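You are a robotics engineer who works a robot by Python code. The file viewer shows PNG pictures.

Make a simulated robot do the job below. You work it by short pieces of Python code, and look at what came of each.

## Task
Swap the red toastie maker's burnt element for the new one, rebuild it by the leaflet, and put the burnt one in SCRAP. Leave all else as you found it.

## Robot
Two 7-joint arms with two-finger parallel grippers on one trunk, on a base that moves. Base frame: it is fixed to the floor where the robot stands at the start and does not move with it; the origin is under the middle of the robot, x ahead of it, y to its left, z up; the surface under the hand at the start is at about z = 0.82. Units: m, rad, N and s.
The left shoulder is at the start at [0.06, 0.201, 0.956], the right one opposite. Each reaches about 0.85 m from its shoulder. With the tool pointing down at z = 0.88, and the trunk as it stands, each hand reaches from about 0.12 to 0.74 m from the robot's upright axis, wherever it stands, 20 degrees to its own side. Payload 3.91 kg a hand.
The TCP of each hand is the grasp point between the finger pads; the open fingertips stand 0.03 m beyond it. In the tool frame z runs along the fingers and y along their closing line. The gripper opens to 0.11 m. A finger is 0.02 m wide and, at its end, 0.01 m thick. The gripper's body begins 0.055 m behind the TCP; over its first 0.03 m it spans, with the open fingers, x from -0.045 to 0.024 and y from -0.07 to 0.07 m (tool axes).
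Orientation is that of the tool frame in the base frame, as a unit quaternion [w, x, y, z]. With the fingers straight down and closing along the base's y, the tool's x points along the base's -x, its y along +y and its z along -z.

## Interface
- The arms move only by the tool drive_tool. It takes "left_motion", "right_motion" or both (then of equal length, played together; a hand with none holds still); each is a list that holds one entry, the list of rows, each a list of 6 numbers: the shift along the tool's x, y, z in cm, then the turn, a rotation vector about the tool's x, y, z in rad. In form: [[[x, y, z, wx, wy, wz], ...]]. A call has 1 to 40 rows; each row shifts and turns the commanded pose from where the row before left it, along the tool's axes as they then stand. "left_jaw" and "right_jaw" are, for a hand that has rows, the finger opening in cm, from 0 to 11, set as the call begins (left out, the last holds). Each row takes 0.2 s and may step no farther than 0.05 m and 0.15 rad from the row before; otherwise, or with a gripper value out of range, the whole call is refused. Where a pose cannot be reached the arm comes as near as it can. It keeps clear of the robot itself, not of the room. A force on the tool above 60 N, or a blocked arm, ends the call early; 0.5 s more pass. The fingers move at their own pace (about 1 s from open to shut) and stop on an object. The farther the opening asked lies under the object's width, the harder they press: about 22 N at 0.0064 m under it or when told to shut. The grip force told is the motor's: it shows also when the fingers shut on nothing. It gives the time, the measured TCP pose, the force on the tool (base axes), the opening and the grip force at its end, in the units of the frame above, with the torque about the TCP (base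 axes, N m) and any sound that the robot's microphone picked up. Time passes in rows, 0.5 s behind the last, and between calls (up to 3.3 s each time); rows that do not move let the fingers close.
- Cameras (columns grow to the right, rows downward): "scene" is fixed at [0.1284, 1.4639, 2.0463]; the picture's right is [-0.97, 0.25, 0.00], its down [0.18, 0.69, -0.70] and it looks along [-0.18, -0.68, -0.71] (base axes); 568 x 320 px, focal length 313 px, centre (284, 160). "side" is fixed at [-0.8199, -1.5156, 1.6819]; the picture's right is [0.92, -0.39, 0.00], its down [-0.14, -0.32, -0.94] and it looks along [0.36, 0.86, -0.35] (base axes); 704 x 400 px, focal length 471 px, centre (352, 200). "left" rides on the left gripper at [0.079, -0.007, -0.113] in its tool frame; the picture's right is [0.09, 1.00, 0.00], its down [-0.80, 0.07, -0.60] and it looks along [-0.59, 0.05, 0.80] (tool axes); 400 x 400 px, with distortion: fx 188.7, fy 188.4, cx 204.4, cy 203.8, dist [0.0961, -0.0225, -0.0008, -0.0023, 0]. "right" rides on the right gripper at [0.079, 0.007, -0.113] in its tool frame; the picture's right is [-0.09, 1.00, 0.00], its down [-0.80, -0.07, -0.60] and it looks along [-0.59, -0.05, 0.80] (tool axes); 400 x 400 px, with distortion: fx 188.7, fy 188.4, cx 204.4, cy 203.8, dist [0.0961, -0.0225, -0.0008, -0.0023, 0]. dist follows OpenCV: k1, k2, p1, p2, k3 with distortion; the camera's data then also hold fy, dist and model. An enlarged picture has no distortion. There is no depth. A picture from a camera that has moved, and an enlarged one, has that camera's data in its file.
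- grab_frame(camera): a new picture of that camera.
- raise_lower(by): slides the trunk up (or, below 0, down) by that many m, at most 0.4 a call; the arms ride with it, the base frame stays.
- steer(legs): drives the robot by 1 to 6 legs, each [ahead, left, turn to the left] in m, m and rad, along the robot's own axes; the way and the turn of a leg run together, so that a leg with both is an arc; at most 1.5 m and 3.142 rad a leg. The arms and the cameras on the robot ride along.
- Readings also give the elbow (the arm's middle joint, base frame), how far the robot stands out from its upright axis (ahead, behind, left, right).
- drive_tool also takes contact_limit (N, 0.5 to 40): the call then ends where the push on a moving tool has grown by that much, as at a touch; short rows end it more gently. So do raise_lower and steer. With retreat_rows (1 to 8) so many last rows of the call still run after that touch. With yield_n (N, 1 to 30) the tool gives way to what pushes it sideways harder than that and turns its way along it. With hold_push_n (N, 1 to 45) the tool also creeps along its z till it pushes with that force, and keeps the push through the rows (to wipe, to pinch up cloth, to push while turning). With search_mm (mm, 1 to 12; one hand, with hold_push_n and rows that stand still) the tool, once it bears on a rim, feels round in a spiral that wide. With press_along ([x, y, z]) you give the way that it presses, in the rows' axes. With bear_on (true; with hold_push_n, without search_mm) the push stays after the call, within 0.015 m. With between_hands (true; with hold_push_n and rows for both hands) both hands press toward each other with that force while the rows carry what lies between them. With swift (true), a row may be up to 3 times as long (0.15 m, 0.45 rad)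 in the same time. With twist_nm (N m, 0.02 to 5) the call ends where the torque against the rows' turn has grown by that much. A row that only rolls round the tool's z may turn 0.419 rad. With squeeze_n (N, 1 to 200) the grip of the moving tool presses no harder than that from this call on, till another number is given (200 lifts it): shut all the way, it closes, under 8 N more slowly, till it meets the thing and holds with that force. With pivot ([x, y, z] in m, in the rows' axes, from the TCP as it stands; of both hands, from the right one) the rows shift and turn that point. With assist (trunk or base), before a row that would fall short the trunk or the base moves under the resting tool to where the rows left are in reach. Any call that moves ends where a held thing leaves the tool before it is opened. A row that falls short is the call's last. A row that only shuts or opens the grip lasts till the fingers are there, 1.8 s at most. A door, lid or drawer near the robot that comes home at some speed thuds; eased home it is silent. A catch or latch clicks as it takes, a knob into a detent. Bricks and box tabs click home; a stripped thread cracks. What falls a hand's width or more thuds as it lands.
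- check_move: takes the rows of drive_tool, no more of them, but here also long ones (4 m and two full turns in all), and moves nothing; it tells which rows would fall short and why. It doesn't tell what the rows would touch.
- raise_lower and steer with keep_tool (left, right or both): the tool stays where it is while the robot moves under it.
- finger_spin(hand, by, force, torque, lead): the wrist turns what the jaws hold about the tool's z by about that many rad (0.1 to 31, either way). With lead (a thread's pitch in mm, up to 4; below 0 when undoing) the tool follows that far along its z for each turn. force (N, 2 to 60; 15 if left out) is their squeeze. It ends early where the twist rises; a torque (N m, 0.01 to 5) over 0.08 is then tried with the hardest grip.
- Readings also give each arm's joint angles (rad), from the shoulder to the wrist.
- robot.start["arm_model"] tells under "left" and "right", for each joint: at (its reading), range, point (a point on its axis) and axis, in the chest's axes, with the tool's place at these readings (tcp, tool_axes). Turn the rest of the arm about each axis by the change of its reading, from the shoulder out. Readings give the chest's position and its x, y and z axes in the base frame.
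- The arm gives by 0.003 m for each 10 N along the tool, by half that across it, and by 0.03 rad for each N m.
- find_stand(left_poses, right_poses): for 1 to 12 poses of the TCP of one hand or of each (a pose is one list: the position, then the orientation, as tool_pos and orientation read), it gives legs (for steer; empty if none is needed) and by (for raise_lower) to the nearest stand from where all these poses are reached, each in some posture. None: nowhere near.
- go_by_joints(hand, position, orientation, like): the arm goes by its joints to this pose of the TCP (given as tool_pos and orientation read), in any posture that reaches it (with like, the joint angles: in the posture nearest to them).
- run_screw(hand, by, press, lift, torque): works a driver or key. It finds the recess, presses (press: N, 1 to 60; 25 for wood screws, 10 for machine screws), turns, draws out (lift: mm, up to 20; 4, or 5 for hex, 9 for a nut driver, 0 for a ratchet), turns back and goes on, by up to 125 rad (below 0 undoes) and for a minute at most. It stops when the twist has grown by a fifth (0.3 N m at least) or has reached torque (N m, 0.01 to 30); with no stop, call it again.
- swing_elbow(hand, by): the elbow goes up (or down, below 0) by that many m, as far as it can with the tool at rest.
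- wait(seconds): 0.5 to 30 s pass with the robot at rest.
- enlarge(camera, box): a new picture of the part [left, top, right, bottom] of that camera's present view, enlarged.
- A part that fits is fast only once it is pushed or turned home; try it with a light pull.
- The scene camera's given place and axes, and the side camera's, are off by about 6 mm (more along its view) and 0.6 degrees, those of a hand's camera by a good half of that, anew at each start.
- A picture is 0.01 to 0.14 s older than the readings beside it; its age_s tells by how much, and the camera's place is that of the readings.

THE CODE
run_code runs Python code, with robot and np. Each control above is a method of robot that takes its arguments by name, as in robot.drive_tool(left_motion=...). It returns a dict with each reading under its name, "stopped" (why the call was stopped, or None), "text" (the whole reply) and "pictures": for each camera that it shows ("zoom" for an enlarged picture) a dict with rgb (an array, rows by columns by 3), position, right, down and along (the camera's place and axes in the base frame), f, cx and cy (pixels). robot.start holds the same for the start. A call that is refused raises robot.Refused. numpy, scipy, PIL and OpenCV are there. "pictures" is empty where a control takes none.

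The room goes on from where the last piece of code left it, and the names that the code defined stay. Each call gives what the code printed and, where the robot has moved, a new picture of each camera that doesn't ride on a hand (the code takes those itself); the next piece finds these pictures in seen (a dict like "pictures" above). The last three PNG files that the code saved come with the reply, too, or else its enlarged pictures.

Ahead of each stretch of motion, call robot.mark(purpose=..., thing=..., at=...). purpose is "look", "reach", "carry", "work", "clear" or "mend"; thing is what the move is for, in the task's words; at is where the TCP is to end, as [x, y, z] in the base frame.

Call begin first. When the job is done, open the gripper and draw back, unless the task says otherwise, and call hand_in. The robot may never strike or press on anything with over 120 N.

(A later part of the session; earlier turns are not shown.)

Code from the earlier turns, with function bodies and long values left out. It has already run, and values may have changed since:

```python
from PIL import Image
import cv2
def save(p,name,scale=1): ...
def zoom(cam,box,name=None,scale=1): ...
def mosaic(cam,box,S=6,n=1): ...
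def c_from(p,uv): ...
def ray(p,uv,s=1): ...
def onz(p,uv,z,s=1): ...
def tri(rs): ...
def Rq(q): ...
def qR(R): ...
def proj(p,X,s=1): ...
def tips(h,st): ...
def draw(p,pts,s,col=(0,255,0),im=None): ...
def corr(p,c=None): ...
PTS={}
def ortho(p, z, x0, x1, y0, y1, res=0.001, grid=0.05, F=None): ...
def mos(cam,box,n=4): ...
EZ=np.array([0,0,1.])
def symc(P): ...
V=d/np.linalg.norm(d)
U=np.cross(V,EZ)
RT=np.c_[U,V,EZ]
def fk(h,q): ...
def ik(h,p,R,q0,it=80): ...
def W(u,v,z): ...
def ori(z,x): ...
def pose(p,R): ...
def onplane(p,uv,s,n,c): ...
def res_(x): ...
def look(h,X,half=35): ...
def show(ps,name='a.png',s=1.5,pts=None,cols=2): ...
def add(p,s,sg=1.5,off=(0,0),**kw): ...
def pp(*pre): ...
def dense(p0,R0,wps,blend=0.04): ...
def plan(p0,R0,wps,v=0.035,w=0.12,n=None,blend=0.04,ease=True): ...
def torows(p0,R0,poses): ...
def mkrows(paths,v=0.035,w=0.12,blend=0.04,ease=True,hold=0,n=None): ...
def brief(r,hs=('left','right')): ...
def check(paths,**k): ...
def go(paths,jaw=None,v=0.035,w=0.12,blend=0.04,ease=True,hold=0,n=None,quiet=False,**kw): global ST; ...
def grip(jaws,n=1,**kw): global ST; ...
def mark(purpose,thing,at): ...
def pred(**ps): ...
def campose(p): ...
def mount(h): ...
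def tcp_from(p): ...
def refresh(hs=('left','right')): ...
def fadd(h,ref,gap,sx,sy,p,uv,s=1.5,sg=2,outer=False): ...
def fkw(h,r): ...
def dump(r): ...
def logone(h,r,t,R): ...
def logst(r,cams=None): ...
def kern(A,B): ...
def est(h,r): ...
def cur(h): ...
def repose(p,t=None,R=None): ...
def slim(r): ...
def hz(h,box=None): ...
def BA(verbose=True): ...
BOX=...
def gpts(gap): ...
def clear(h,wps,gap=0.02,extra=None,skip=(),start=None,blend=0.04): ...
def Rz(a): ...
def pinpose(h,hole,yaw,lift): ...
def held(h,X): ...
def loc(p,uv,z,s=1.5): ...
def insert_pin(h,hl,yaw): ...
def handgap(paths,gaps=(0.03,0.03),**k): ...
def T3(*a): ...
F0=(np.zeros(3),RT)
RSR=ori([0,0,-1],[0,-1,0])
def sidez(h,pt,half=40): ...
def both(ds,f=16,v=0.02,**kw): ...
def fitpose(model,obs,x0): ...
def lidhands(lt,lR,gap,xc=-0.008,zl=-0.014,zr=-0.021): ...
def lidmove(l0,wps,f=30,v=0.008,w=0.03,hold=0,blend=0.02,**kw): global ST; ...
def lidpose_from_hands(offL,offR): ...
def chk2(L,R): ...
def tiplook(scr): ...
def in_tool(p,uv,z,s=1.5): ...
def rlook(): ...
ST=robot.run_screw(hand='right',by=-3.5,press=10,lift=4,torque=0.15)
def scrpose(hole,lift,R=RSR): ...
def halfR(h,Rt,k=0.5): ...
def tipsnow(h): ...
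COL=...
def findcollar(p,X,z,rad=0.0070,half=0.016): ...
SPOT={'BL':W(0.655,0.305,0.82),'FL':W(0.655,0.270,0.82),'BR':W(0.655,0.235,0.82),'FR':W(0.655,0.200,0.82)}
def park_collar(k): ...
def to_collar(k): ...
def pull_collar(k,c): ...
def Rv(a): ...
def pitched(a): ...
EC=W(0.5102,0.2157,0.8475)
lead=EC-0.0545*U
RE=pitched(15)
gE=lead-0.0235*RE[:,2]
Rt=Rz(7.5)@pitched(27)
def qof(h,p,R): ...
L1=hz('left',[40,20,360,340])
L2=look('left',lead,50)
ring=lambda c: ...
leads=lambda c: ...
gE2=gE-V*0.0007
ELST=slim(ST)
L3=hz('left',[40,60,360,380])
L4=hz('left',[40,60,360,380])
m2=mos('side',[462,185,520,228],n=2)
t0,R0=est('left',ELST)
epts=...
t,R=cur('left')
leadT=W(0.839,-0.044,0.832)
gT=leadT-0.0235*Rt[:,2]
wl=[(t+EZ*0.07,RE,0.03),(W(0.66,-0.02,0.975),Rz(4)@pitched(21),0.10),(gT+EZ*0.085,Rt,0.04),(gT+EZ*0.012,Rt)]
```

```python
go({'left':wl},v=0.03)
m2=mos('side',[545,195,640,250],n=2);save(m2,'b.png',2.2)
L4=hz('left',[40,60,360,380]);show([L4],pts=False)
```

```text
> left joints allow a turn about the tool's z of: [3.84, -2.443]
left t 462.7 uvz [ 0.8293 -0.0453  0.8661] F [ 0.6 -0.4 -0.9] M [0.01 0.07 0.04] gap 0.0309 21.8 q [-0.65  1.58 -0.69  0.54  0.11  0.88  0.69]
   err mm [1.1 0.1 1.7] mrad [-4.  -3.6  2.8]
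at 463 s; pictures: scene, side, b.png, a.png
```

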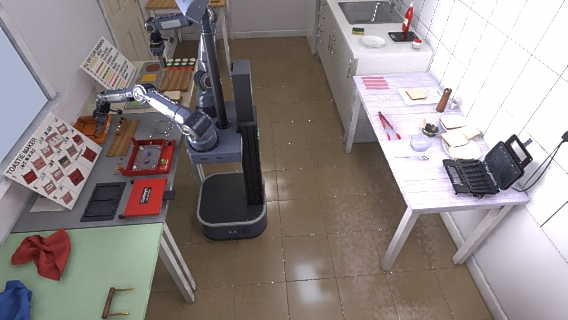

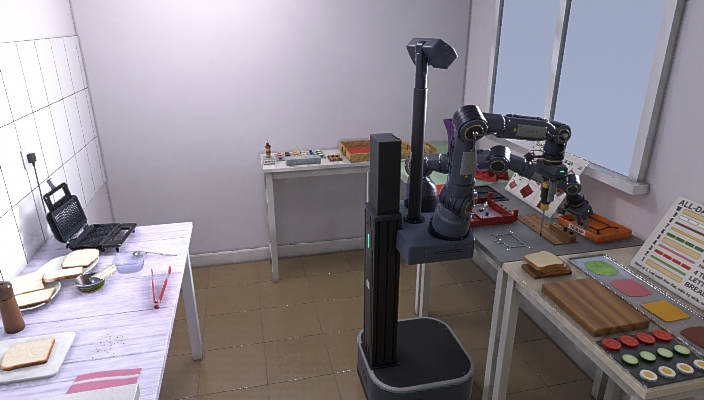

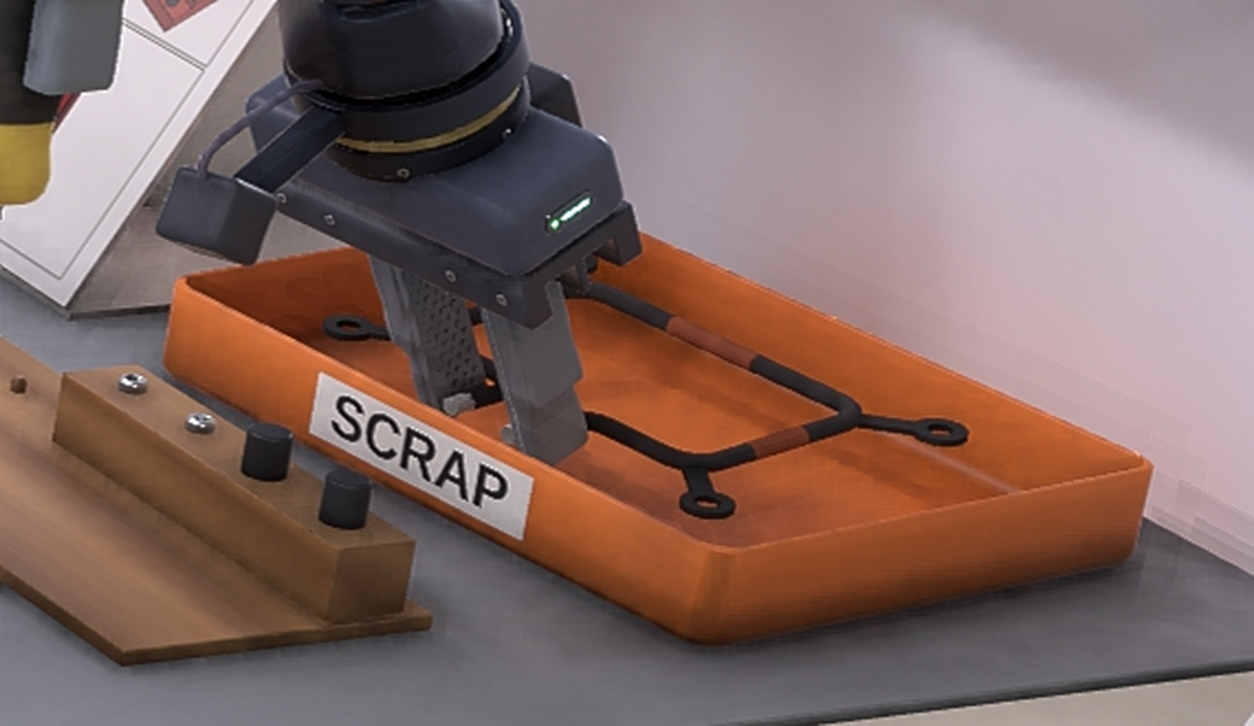

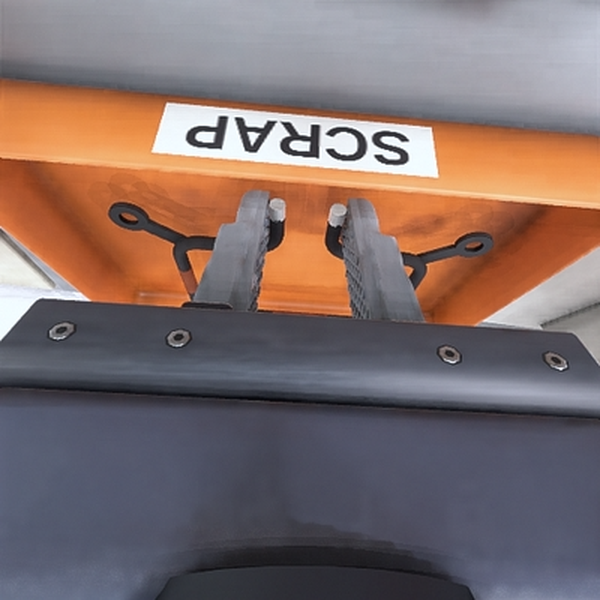

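```python
t,R=cur('left')
go({'left':[(t-EZ*0.024,None)]},v=0.005,contact_limit=3)
mark('clear','burnt element',t+EZ*0.08)
grip({'left':4.4})
t,R=cur('left')
NC=W(0.487,-0.0578,0.824);RN=Rz(-0.6)@RSR
gN=NC-V*0.033+EZ*0.0275
wl=[(t+EZ*0.075-U*0.02,R,0.035),(gN+EZ*0.085+U*0.04,RN,0.04),(gN+EZ*0.025,RN)]
clear('left',wl,0.09);handgap({'left':wl},(0.09,0.03));check({'left':wl})
m2=mos('side',[545,195,640,250],n=2);save(m2,'b.png',1.6)
```

```text
STOPPED: stopped in row 5 (left hand): the force on the tool changed by as much as was asked; the commanded pose now lies on the row's line, as far along as the tool got
  > left joints allow a turn about the tool's z of: [3.84, -2.443]
  > stopped in row 5 (left hand): the force on the tool changed by as much as was asked; the commanded pose now lies on the row's line, as far along as the tool got
left t 464.3 uvz [ 0.8301 -0.0454  0.8547] F [ 0.4 -0.1  0.3] M [0.02 0.05 0.02] gap 0.0309 21.6 q [-0.64  1.6  -0.69  0.53  0.11  0.87  0.7 ]
   err mm [ 0.3  0.6 13. ] mrad 
  > left_mean force: [-0.09, 0.05, 0.37]
  > right_mean force: [-0.17, 0.36, -0.88]
  > left joints allow a turn about the tool's z of: [3.84, -2.443]
left t 465.0 uvz [ 0.8302 -0.0453  0.8547] F [-0.5  0.   0.1] M [-0.01  0.02  0.  ] gap 0.0436 0.1 q [-0.64  1.6  -0.69  0.52  0.11  0.87  0.7 ]
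left clear mm {('fing', 'table'): 6}
hand gap mm [265, 250, 230, 214, 198, 182, 167, 153, 141, 129, 118, 109, 101, 94, 91, 92, 96, 106, 111]
{'left': 19}
every row is in reach
at 465 s; pictures: scene, side, b.png
```

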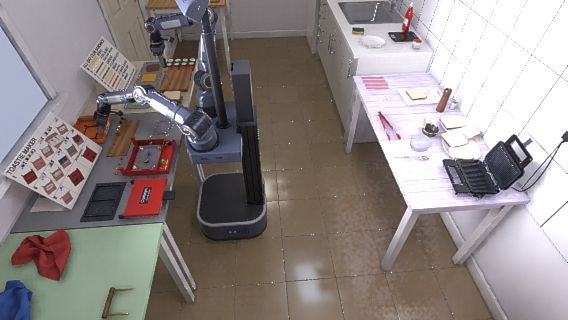

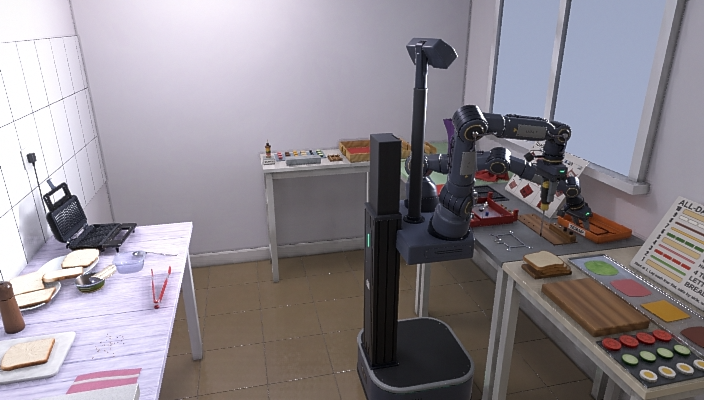

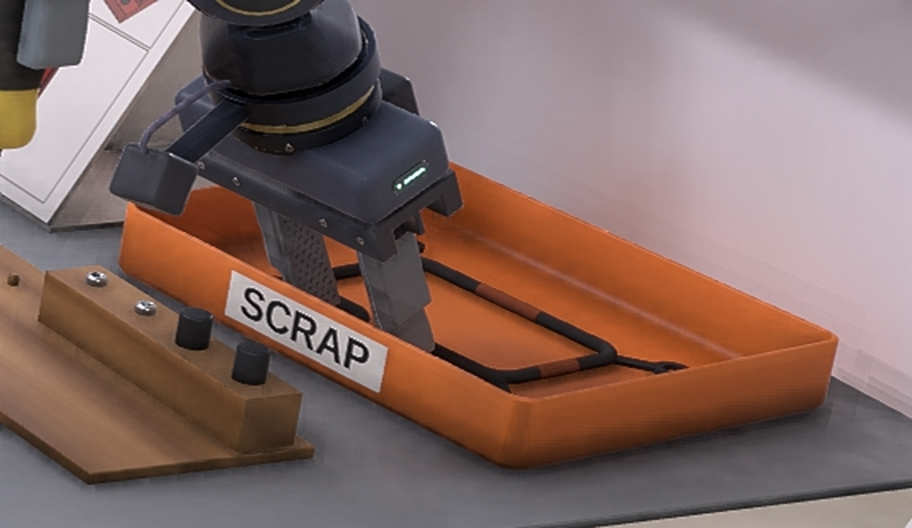

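```python
go({'left':[(t+EZ*0.025-U*0.003,R)]},quiet=True,ease=False,n=2)
mark('reach','new element',gN)
go({'left':wl},jaw=9.0)
N1=hz('left',[50,20,350,320]);N2=hz('left',[110,60,300,250])
rings=np.array([PTS[k] for k in('ringA','ringB','ringC','ringD')])
show([N1,N2],pts=np.vstack([rings,tipsnow('left')]));print(proj(corr(N1),rings,1.5).round())
```

```text
> left joints allow a turn about the tool's z of: [6.109, -1.222]
left t 470.0 uvz [ 0.4862 -0.0898  0.8756] F [0.7 0.2 0.3] M [ 0.   -0.01 -0.01] gap 0.09 0.1 q [-1.32  1.23 -0.71  1.61  0.63  0.84  1.97]
   err mm [-0.8  1.4 -1.8] mrad [ 1.1 -2.8 -2.5]
[[372. 446.]
 [214. 436.]
 [442. 185.]
 [190. 161.]]
at 470 s; pictures: scene, side, a.png
```

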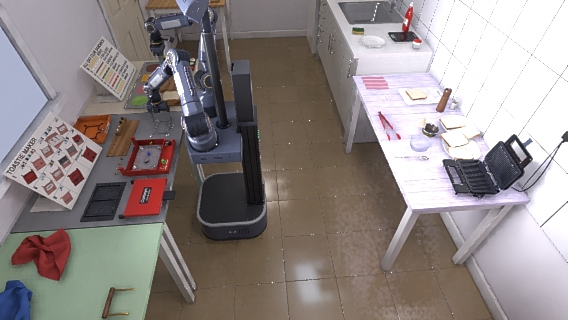

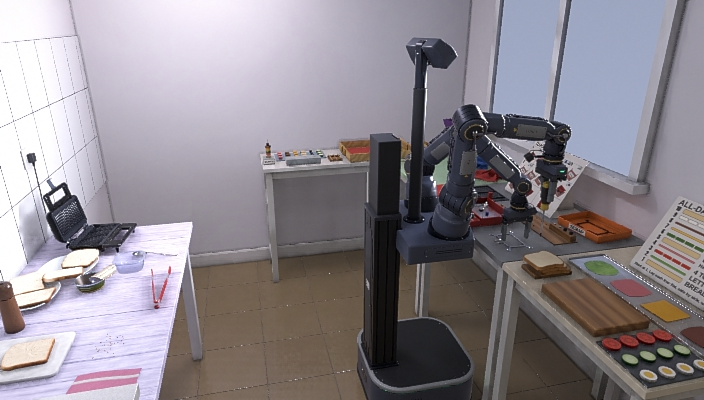

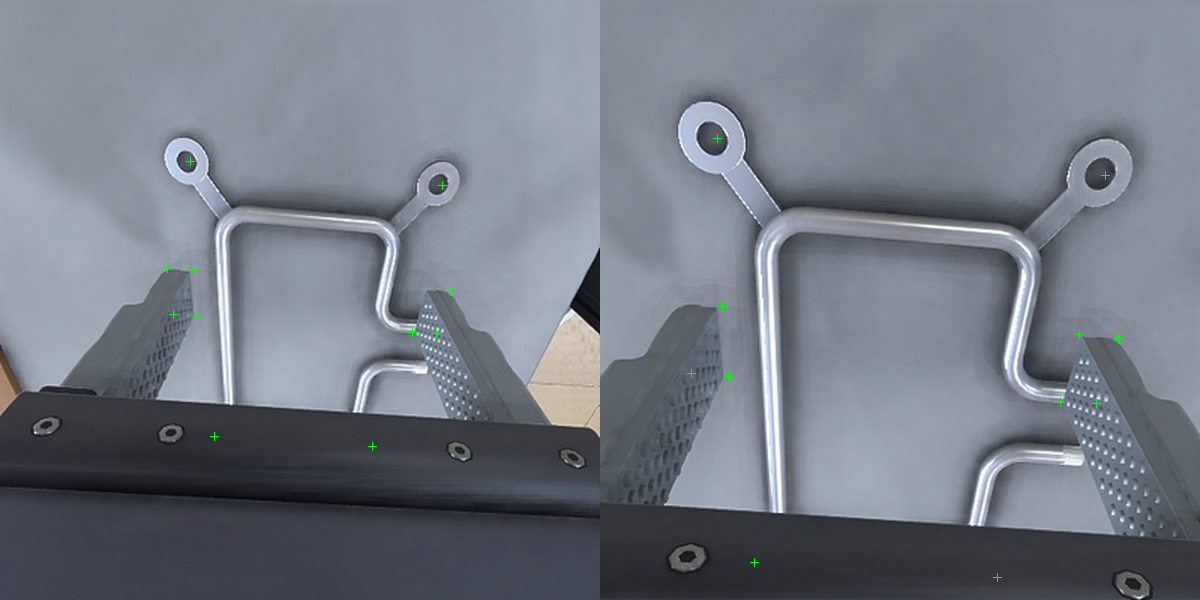

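```python
rD=loc(N2,(112,137),0.8222)@RT;rC=loc(N2,(500,173),0.8222)@RT;print(rD,rC,np.linalg.norm(rD-rC))
e1=(rD-rC)/np.linalg.norm(rD-rC);e2=np.array([-e1[1],e1[0],0]);yaw=np.degrees(np.arctan2(e1[1],e1[0]));print(yaw)
NC=RT@((rD+rC)/2+e2*0.075);RN=Rz(yaw)@RSR
gN=NC-RT@e2*0.034;gN[2]=0.8512
go({'left':[(gN+EZ*0.012,RN,0.001),(gN,RN)]},v=0.006,contact_limit=3)
grip({'left':0});NST=slim(ST);N3=hz('left',[100,50,310,260])
t,R=cur('left');mark('carry','new element',W(0.510,0.182,0.875))
go({'left':[(t+EZ*0.03,None)]},v=0.012)
N4=hz('left',[100,50,310,260]);show([N3,N4],pts=False)
m2=mos('side',[485,222,535,255],n=2);save(m2,'b.png',3.5)
```

```text
[ 0.5355 -0.1335  0.8222] [ 0.4391 -0.1323  0.8222] 0.09635855995682964
-0.7055556951782401
  > left joints allow a turn about the tool's z of: [6.109, -1.222]
left t 471.8 uvz [ 0.4863 -0.0935  0.8519] F [ 0.5  1.1 -0.1] M [ 0.01 -0.02  0.05] gap 0.09 0.0 q [-1.3   1.28 -0.7   1.59  0.66  0.81  1.95]
   err mm [-0.4 -0.3  1.3] mrad [ 1.5 -1.9  0. ]
  > left_mean force: [-0.17, 0.11, -0.06]
  > right_mean force: [-0.11, -0.06, -0.75]
  > left joints allow a turn about the tool's z of: [6.109, -1.222]
left t 472.8 uvz [ 0.4862 -0.093   0.8517] F [-0.7  0.2 -1.2] M [-0.06 -0.01  0.02] gap 0.0773 21.9 q [-1.3   1.28 -0.7   1.59  0.66  0.81  1.95]
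  > left joints allow a turn about the tool's z of: [6.109, -1.222]
left t 474.4 uvz [ 0.4879 -0.0937  0.8831] F [ 0.4 -0.4 -1.1] M [-0.06 -0.   -0.01] gap 0.0773 21.5 q [-1.32  1.23 -0.73  1.58  0.63  0.87  1.97]
   err mm [ 0.6 -0.8  0.4] mrad
at 474 s; pictures: scene, side, a.png, b.png
```

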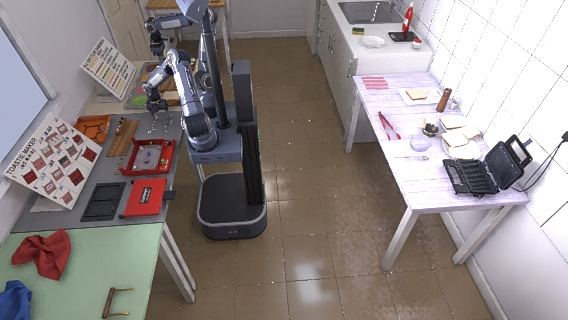

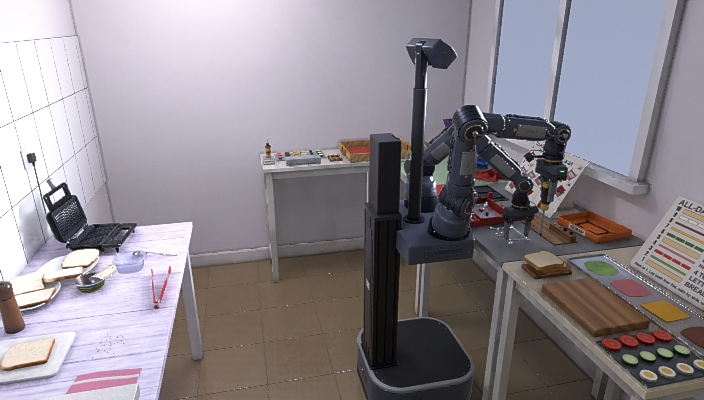

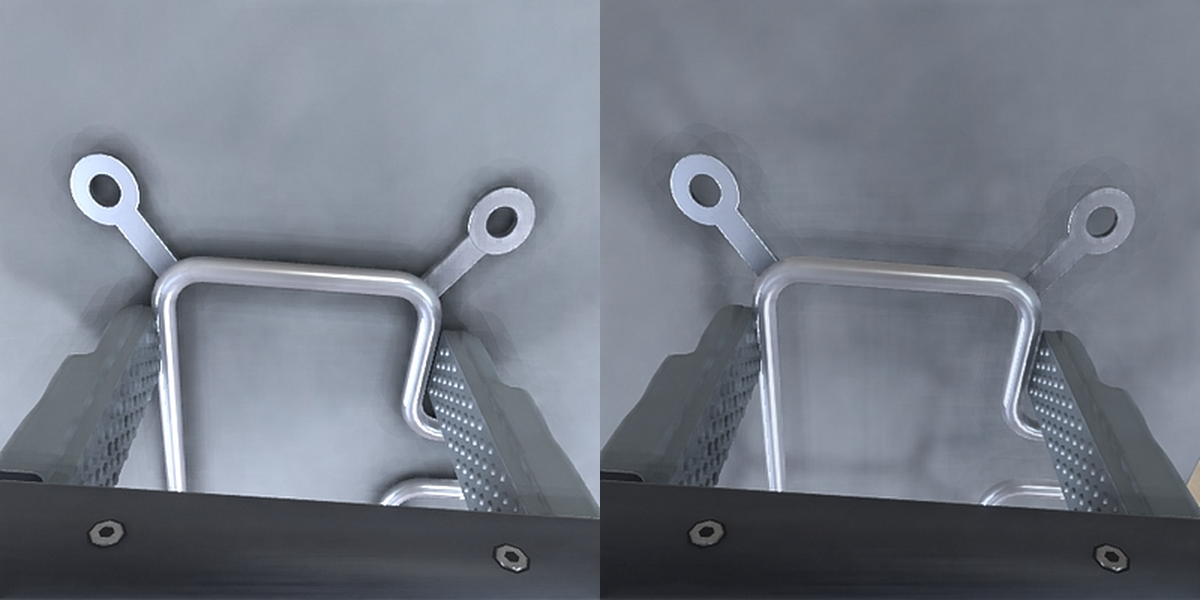

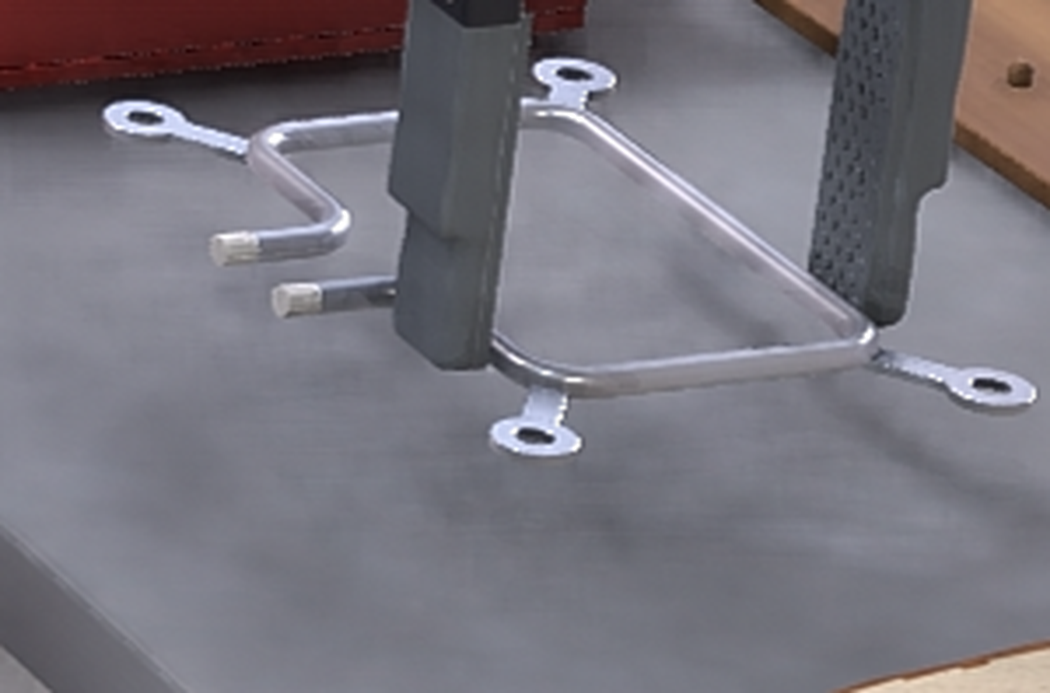

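```python
import inspect
print(brief(ST) if 'ST' in globals() else None)
print(COL, SPOT)
```

```text
  > left joints allow a turn about the tool's z of: [6.109, -1.222]
left t 474.4 uvz [ 0.4879 -0.0937  0.8831] F [ 0.4 -0.4 -1.1] M [-0.06 -0.   -0.01] gap 0.0773 21.5 q [-1.32  1.23 -0.73  1.58  0.63  0.87  1.97]
right t 474.4 uvz [ 0.4488 -0.3007  1.1279] F [ 0.2  0.5 -1.2] M [ 0.02  0.02 -0.01] gap 0.0293 21.9 q [-0.54 -0.18 -0.63  1.84 -0.46  1.43 -0.02]
None
{'BL': array([0.6007, 0.1901, 0.8537]), 'FL': array([0.5048, 0.2043, 0.8537]), 'BR': array([0.5757, 0.0407, 0.8537]), 'FR': array([0.4807, 0.0585, 0.8537])} {'BL': array([0.698 , 0.1865, 0.82  ]), 'FL': array([0.692 , 0.1521, 0.82  ]), 'BR': array([0.6859, 0.1176, 0.82  ]), 'FR': array([0.6798, 0.0831, 0.82  ])}
at 474 s; pictures: none, as the robot has not moved
```

```python
a=mos('scene',[115,128,185,182],n=2)
b=hz('left',[100,50,310,260])
c=hz('left')
print(a['rgb'].shape,b['rgb'].shape,c['rgb'].shape)
show([a],'a.png',s=1.0,pts=False)
show([b,N4],'b.png',pts=False)
show([c],'c.png',s=2,pts=False)
for k in COL: print(k,COL[k]@RT)
t,R=cur('left');print(t@RT, (RT.T@R).round(3))
t0,R0=est('left',NST);print(t0@RT,(RT.T@R0).round(3))
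print((RT.T@RSR).round(3))
print(BOX)
```

```text
(324, 420, 3) (400, 400, 3) (400, 400, 3)
BL [0.5585 0.2916 0.8537]
FL [0.4616 0.2889 0.8537]
BR [0.5598 0.1401 0.8537]
FR [0.4632 0.1411 0.8537]
[ 0.4879 -0.0927  0.8826] [[-0.013 -1.     0.001]
 [-1.     0.013  0.002]
 [-0.002 -0.001 -1.   ]]
[ 0.4873 -0.092   0.8522] [[-0.014 -1.    -0.   ]
 [-1.     0.014  0.002]
 [-0.002  0.    -1.   ]]
[[-0. -1.  0.]
 [-1. -0.  0.]
 [ 0.  0. -1.]]
{'table': ([0.35, -0.9, 0.7], [1.1, 1.3, 0.82]), 'tub': ([0.376, 0.096, 0.82], [0.592, 0.337, 0.866]), 'postL': ([0.59, 0.326, 0.82], [0.611, 0.337, 0.888]), 'postR': ([0.59, 0.096, 0.82], [0.611, 0.107, 0.888]), 'block': ([0.712, -0.133, 0.82], [0.74, 0.006, 0.851]), 'bread': ([0.38, -0.42, 0.82], [0.54, -0.26, 0.89]), 'lid': ([0.316, 0.381, 0.82], [0.532, 0.602, 0.856]), 'pins': ([0.718, -0.122, 0.82], [0.733, -0.071, 0.867])}
at 474 s; pictures: a.png, b.png, c.png
```

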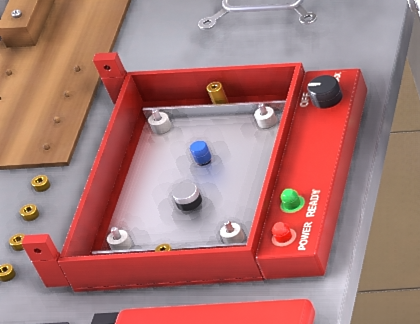

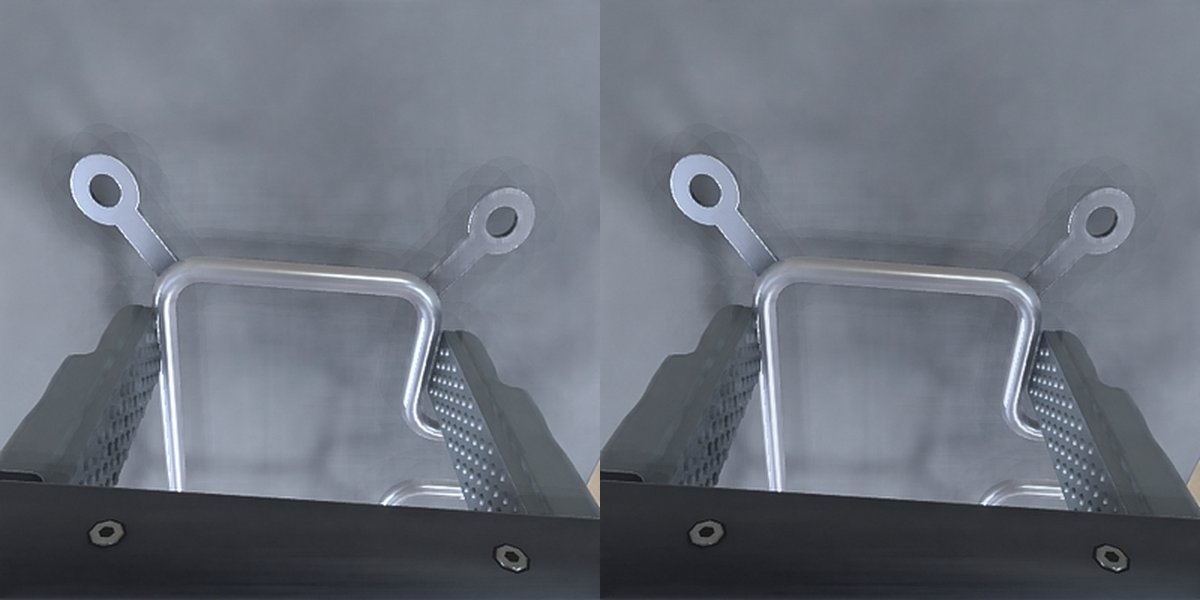

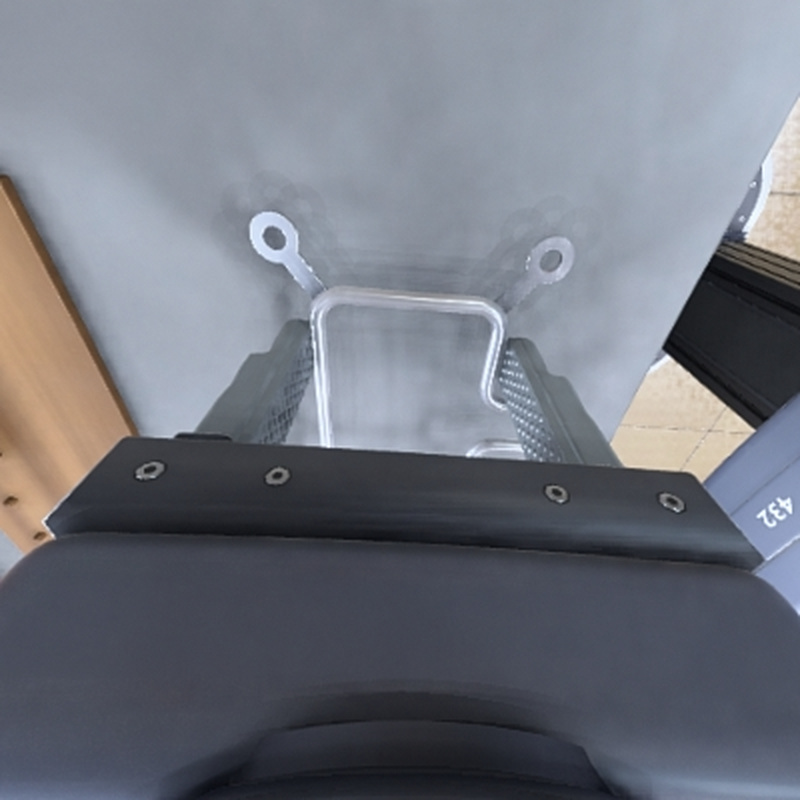

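```python
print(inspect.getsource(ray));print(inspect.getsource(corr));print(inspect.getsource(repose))
e1=look('left',held('left',[0.040,-0.048,0.030])[0],25)
e2=look('left',held('left',[0.040,0.048,0.030])[0],25)
show([e1,e2],'a.png',pts=False)
for zz in (0.029,0.030,0.031):
    rb=in_tool(b,(104,189),zz);rf=in_tool(b,(501,220),zz);print(zz,rb,rf,np.linalg.norm(rb-rf),np.degrees(np.arctan2(rf[0]-rb[0],rf[1]-rb[1])))
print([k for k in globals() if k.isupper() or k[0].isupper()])
```

```text
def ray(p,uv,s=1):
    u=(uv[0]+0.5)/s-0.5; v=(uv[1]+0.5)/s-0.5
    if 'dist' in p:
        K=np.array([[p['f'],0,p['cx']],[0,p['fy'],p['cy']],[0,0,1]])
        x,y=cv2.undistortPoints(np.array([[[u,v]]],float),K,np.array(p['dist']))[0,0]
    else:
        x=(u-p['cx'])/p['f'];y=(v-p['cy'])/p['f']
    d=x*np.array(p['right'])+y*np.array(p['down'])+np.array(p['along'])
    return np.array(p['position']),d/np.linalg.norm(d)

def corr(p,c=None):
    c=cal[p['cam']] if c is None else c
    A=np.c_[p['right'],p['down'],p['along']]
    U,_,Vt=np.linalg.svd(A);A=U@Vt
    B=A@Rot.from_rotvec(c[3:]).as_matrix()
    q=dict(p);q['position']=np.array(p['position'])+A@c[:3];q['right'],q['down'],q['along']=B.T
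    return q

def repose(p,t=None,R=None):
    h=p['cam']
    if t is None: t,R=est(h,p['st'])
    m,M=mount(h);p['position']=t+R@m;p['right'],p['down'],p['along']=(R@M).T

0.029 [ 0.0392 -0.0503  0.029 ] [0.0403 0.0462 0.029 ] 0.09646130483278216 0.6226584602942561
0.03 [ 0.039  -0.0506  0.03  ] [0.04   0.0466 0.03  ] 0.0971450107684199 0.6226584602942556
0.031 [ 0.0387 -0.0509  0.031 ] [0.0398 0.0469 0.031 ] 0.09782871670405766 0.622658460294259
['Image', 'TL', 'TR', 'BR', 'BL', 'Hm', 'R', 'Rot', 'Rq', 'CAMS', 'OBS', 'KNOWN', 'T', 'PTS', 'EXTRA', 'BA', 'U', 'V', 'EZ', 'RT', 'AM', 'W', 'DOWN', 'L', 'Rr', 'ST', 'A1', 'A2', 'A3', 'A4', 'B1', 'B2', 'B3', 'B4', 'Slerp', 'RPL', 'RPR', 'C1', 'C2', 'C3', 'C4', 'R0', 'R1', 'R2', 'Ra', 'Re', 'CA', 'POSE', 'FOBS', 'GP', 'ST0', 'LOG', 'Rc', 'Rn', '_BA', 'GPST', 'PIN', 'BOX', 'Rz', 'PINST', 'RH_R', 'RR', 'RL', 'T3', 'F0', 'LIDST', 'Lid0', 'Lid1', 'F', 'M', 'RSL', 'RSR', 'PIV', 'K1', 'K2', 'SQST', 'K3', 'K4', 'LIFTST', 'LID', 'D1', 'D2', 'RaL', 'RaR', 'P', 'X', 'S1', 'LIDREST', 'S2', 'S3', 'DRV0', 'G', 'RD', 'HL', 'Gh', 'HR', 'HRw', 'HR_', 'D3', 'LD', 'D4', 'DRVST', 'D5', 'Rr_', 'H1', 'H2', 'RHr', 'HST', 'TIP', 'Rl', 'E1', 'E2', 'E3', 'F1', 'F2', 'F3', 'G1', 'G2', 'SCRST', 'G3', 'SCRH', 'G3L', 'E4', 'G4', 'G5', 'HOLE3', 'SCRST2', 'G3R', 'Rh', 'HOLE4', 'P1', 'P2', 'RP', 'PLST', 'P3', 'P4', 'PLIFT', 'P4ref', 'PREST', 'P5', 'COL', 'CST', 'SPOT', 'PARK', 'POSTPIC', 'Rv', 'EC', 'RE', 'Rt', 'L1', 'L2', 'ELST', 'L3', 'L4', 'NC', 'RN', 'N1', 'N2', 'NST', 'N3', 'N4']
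at 474 s; pictures: a.png
```

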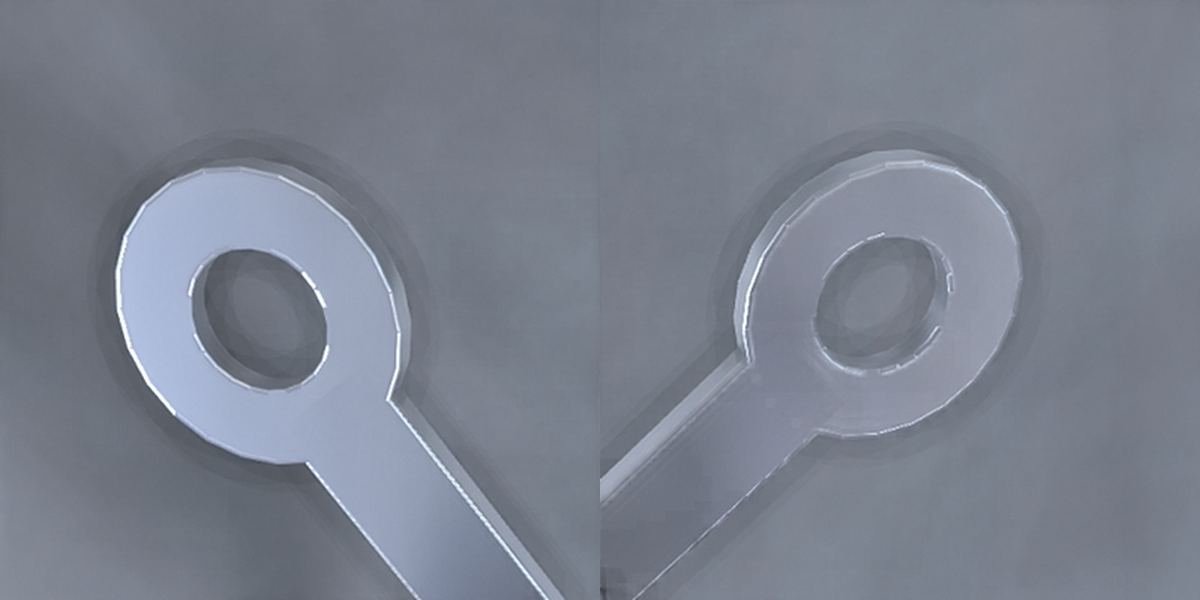

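```python
rb=in_tool(e1,(259,320),0.030);rf=in_tool(e2,(283,305),0.030);print(rb,rf)
RINGS={'BR':rb,'FR':rf}
rm=(rb+rf)/2
RE2=RSR.copy()
pm=(COL['BR']+COL['FR'])/2
ES=pm-RE2@rm; ES[2]=0.8457+0.030
print(ES@RT)
hov=ES+EZ*0.016
mark('carry','new element',ES)
path={'left':[(W(0.493,-0.07,0.935),None),(ES+EZ*0.06,RE2),(hov,RE2)]}
go(path,v=0.03)
print(seen.keys())
h1=hz('left',[100,50,310,260])
e3=look('left',held('left',rb)[0],25);e4=look('left',held('left',rf)[0],25)
show([e3,e4],'a.png',pts=False)
show([h1],'b.png',pts=False)
a=mos('scene',[115,128,185,182],n=3);show([a],'c.png',s=1.3,pts=False)
```

```text
[ 0.0386 -0.0504  0.03  ] [0.0395 0.047  0.03  ]
[0.5098 0.1796 0.8757]
  > left joints allow a turn about the tool's z of: [5.76, -2.269]
left t 477.5 uvz [0.5098 0.18   0.8906] F [-0.1  0.4 -1.2] M [-0.04  0.   -0.01] gap 0.0773 22.0 q [-0.92  0.83 -0.86  2.09  0.48  0.58  1.38]
   err mm [ 0.2  0.5 -3. ] mrad [1.4 3.2 2.1]
dict_keys(['scene', 'side'])
at 478 s; pictures: scene, side, a.png, b.png, c.png
```

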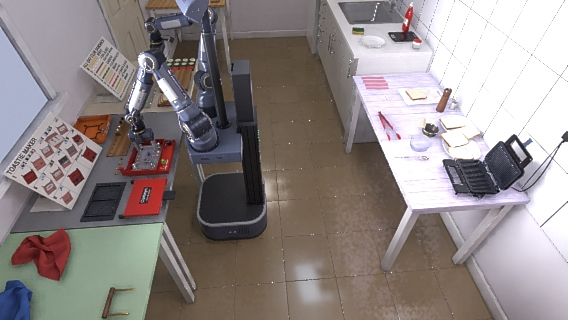

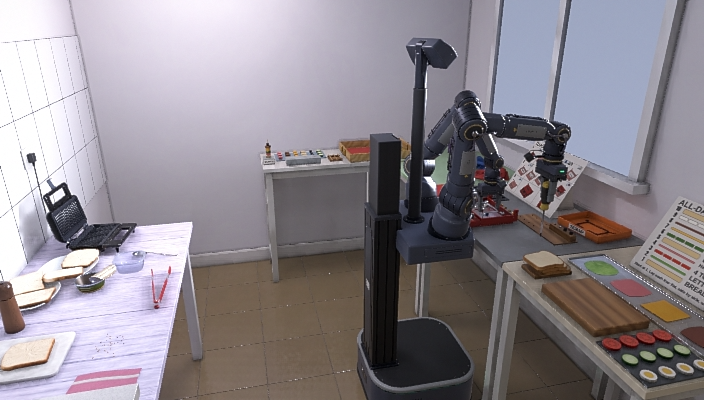

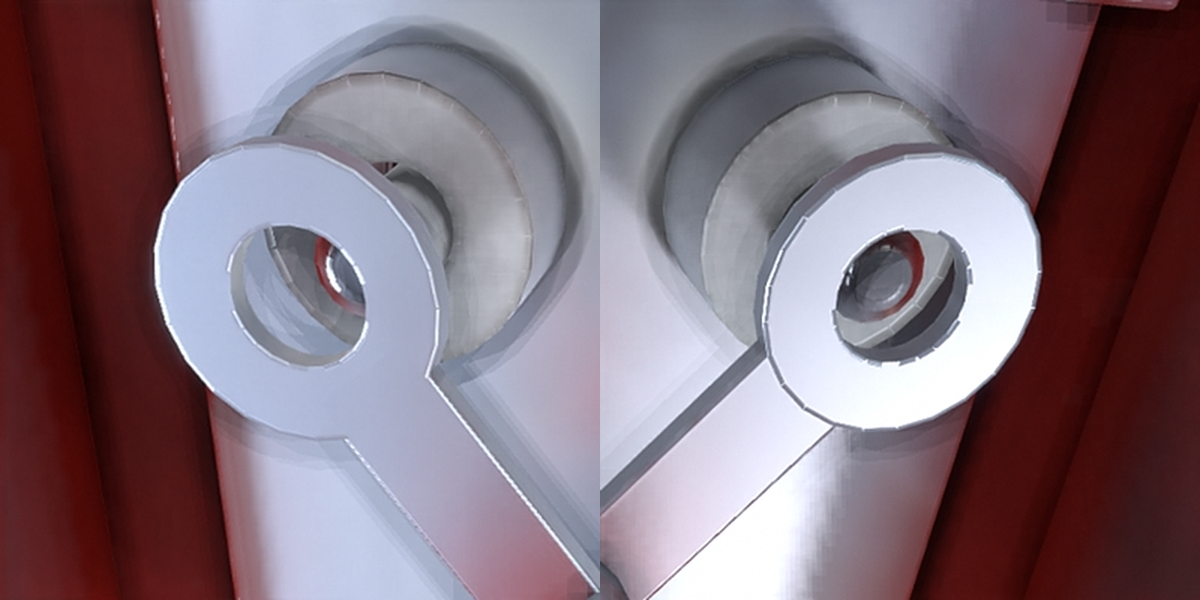

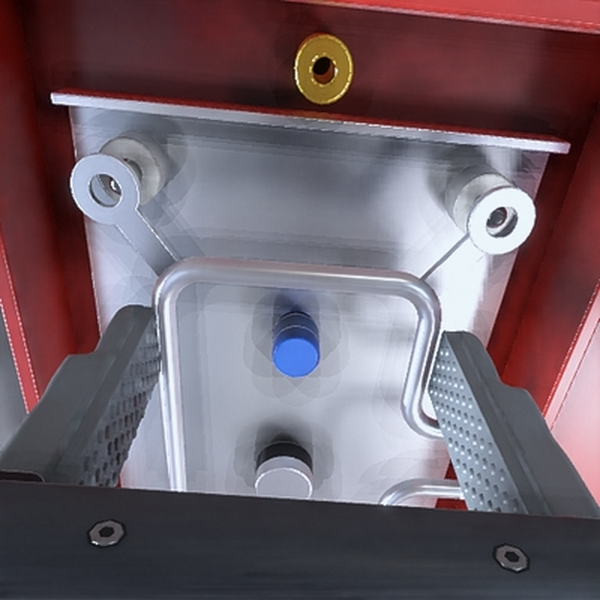

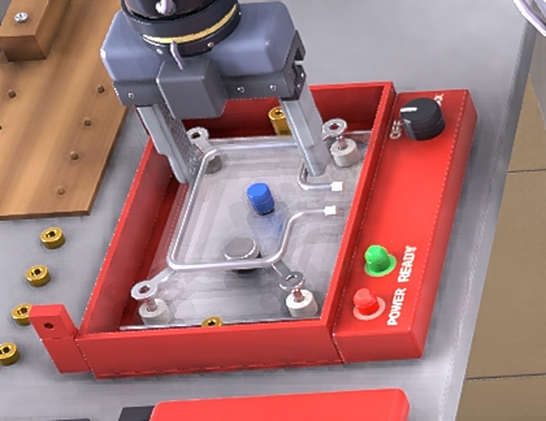

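```python
t,R=cur('left');print(t@RT)
ims=[]
for p,k in((e3,'BR'),(e4,'FR')):
    c=held('left',RINGS[k])[0]@RT;print(k,c)
    for z in (c[2],0.853,0.8437):
        im=ortho(p,z,c[0]-0.01,c[0]+0.01,c[1]-0.01,c[1]+0.01,res=0.00005,grid=0,F=F0)
        for r in (0.0036,0.0075,0.008): cv2.circle(im,(200,200),int(r/0.00005),(0,255,0),1)
        cv2.drawMarker(im,(200,200),(0,255,0),0,12,1)
        ims.append(im)
Image.fromarray(np.vstack([np.hstack(ims[:3]),np.hstack(ims[3:])])).save('a.png')
s1=look('scene',COL['BL'],10);s2=look('scene',COL['FL'],10)
print(s1['rgb'].shape)
show([s1,s2],'b.png',s=600/s1['rgb'].shape[0],pts=False)
```

```text
[0.5101 0.1801 0.8887]
BR [0.5604 0.1417 0.8585]
FR [0.463  0.1406 0.8588]
(120, 120, 3)
at 478 s; pictures: a.png, b.png
```

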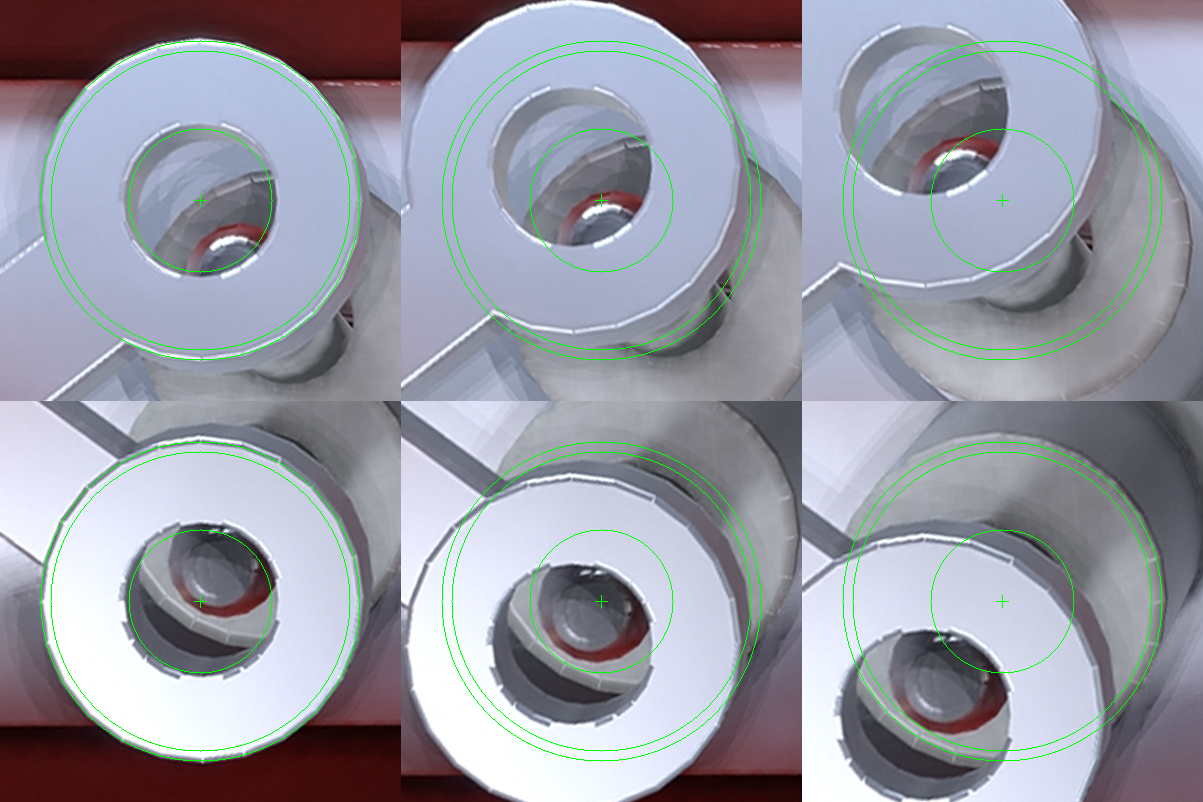

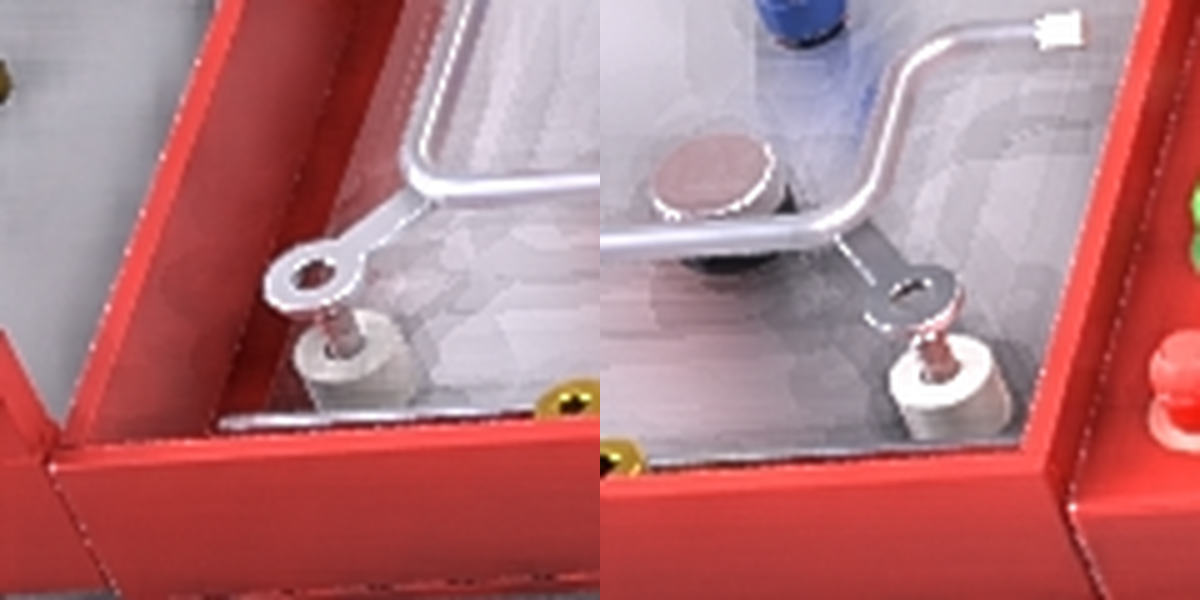

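```python
sc=5
for p,ring,sp in((s1,(315,277),(342,347)),(s2,(311,297),(341,370))):
    for zr in (0.8587,0.8577,0.8597):
        print(zr,(loc(p,ring,zr,sc)-loc(p,sp,0.8437,sc))@RT*1000)
    print(loc(p,sp,0.8437,sc)@RT)
s3=look('scene',COL['BR'],10);s4=look('scene',COL['FR'],10)
show([s3,s4],'b.png',s=5,pts=False)
s5=look('side',COL['BL'],16);s6=look('side',COL['FL'],16)
show([s5,s6],'c.png',s=600/s5['rgb'].shape[0],pts=False)
```

```text
0.8587 [ 0.2196 -2.6338 15.    ]
0.8577 [ 0.8006 -3.6281 14.    ]
0.8597 [-0.3615 -1.6396 16.    ]
[0.5591 0.2918 0.8437]
0.8587 [ 1.4508 -3.4722 15.    ]
0.8577 [ 1.9511 -4.468  14.    ]
0.8597 [ 0.9505 -2.4764 16.    ]
[0.4622 0.2907 0.8437]
at 478 s; pictures: b.png, c.png
```

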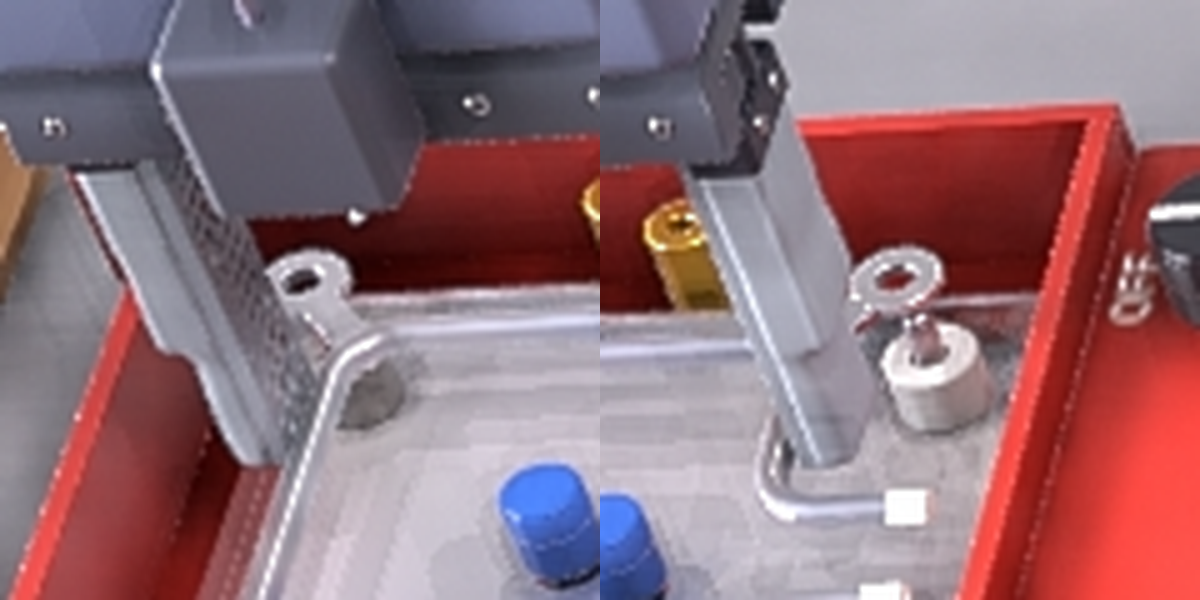

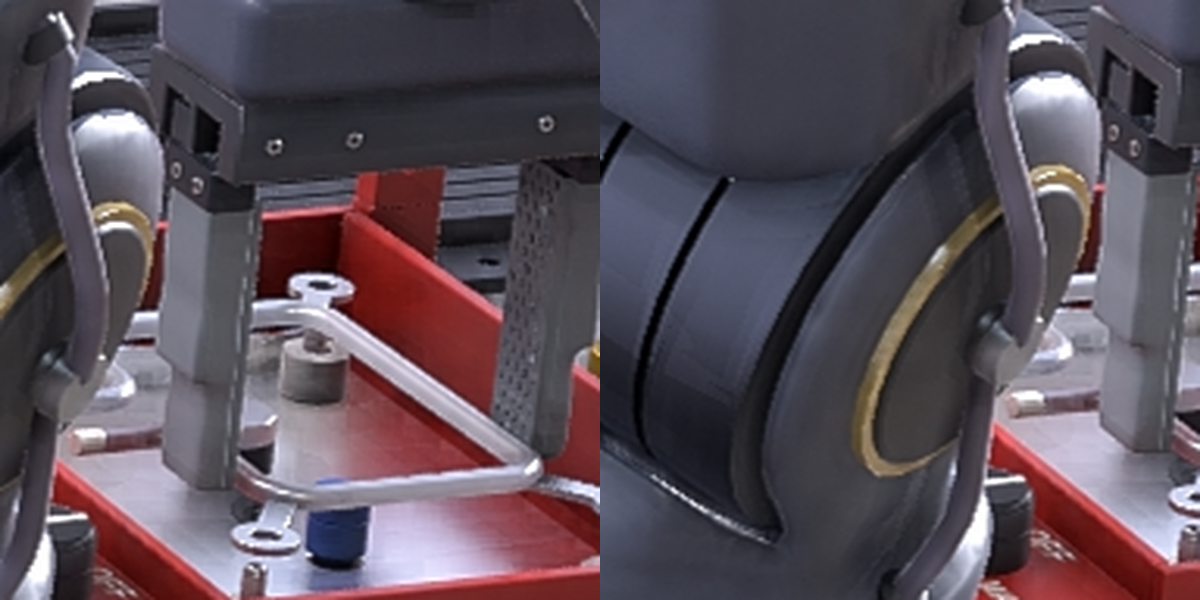

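```python
s_=600/s5['rgb'].shape[0]
r_,e=T3((s1,(315,277),5),(s5,(321,286),s_));q_,e_=T3((s1,(342,347),5),(s5,(314,347),s_));print(r_,e,q_,e_,(r_-q_)*1000)
for zr in (0.8587,0.8597,0.8607): print(zr,(loc(s4,(297,278),zr,5)-loc(s4,(331,352),0.8437,5))@RT*1000)
print(T3((s4,(297,278),5),(s5,(266,535),s_)),T3((s4,(320,318),5),(s5,(255,566),s_)))
```

```text
[0.5581 0.2912 0.8608] [np.float64(0.1), np.float64(0.1)] [0.5587 0.2921 0.8437] [np.float64(0.4), np.float64(0.4)] [-0.6086 -0.8397 17.0605]
0.8587 [ 2.8114 -4.279  15.    ]
0.8597 [ 2.3101 -3.1555 16.    ]
0.8607 [ 1.8088 -2.0321 17.    ]
(array([0.4633, 0.1398, 0.8621]), [np.float64(0.1), np.float64(0.1)]) (array([0.4616, 0.1411, 0.8534]), [np.float64(0.5), np.float64(0.5)])
at 478 s; pictures: none, as the robot has not moved
```

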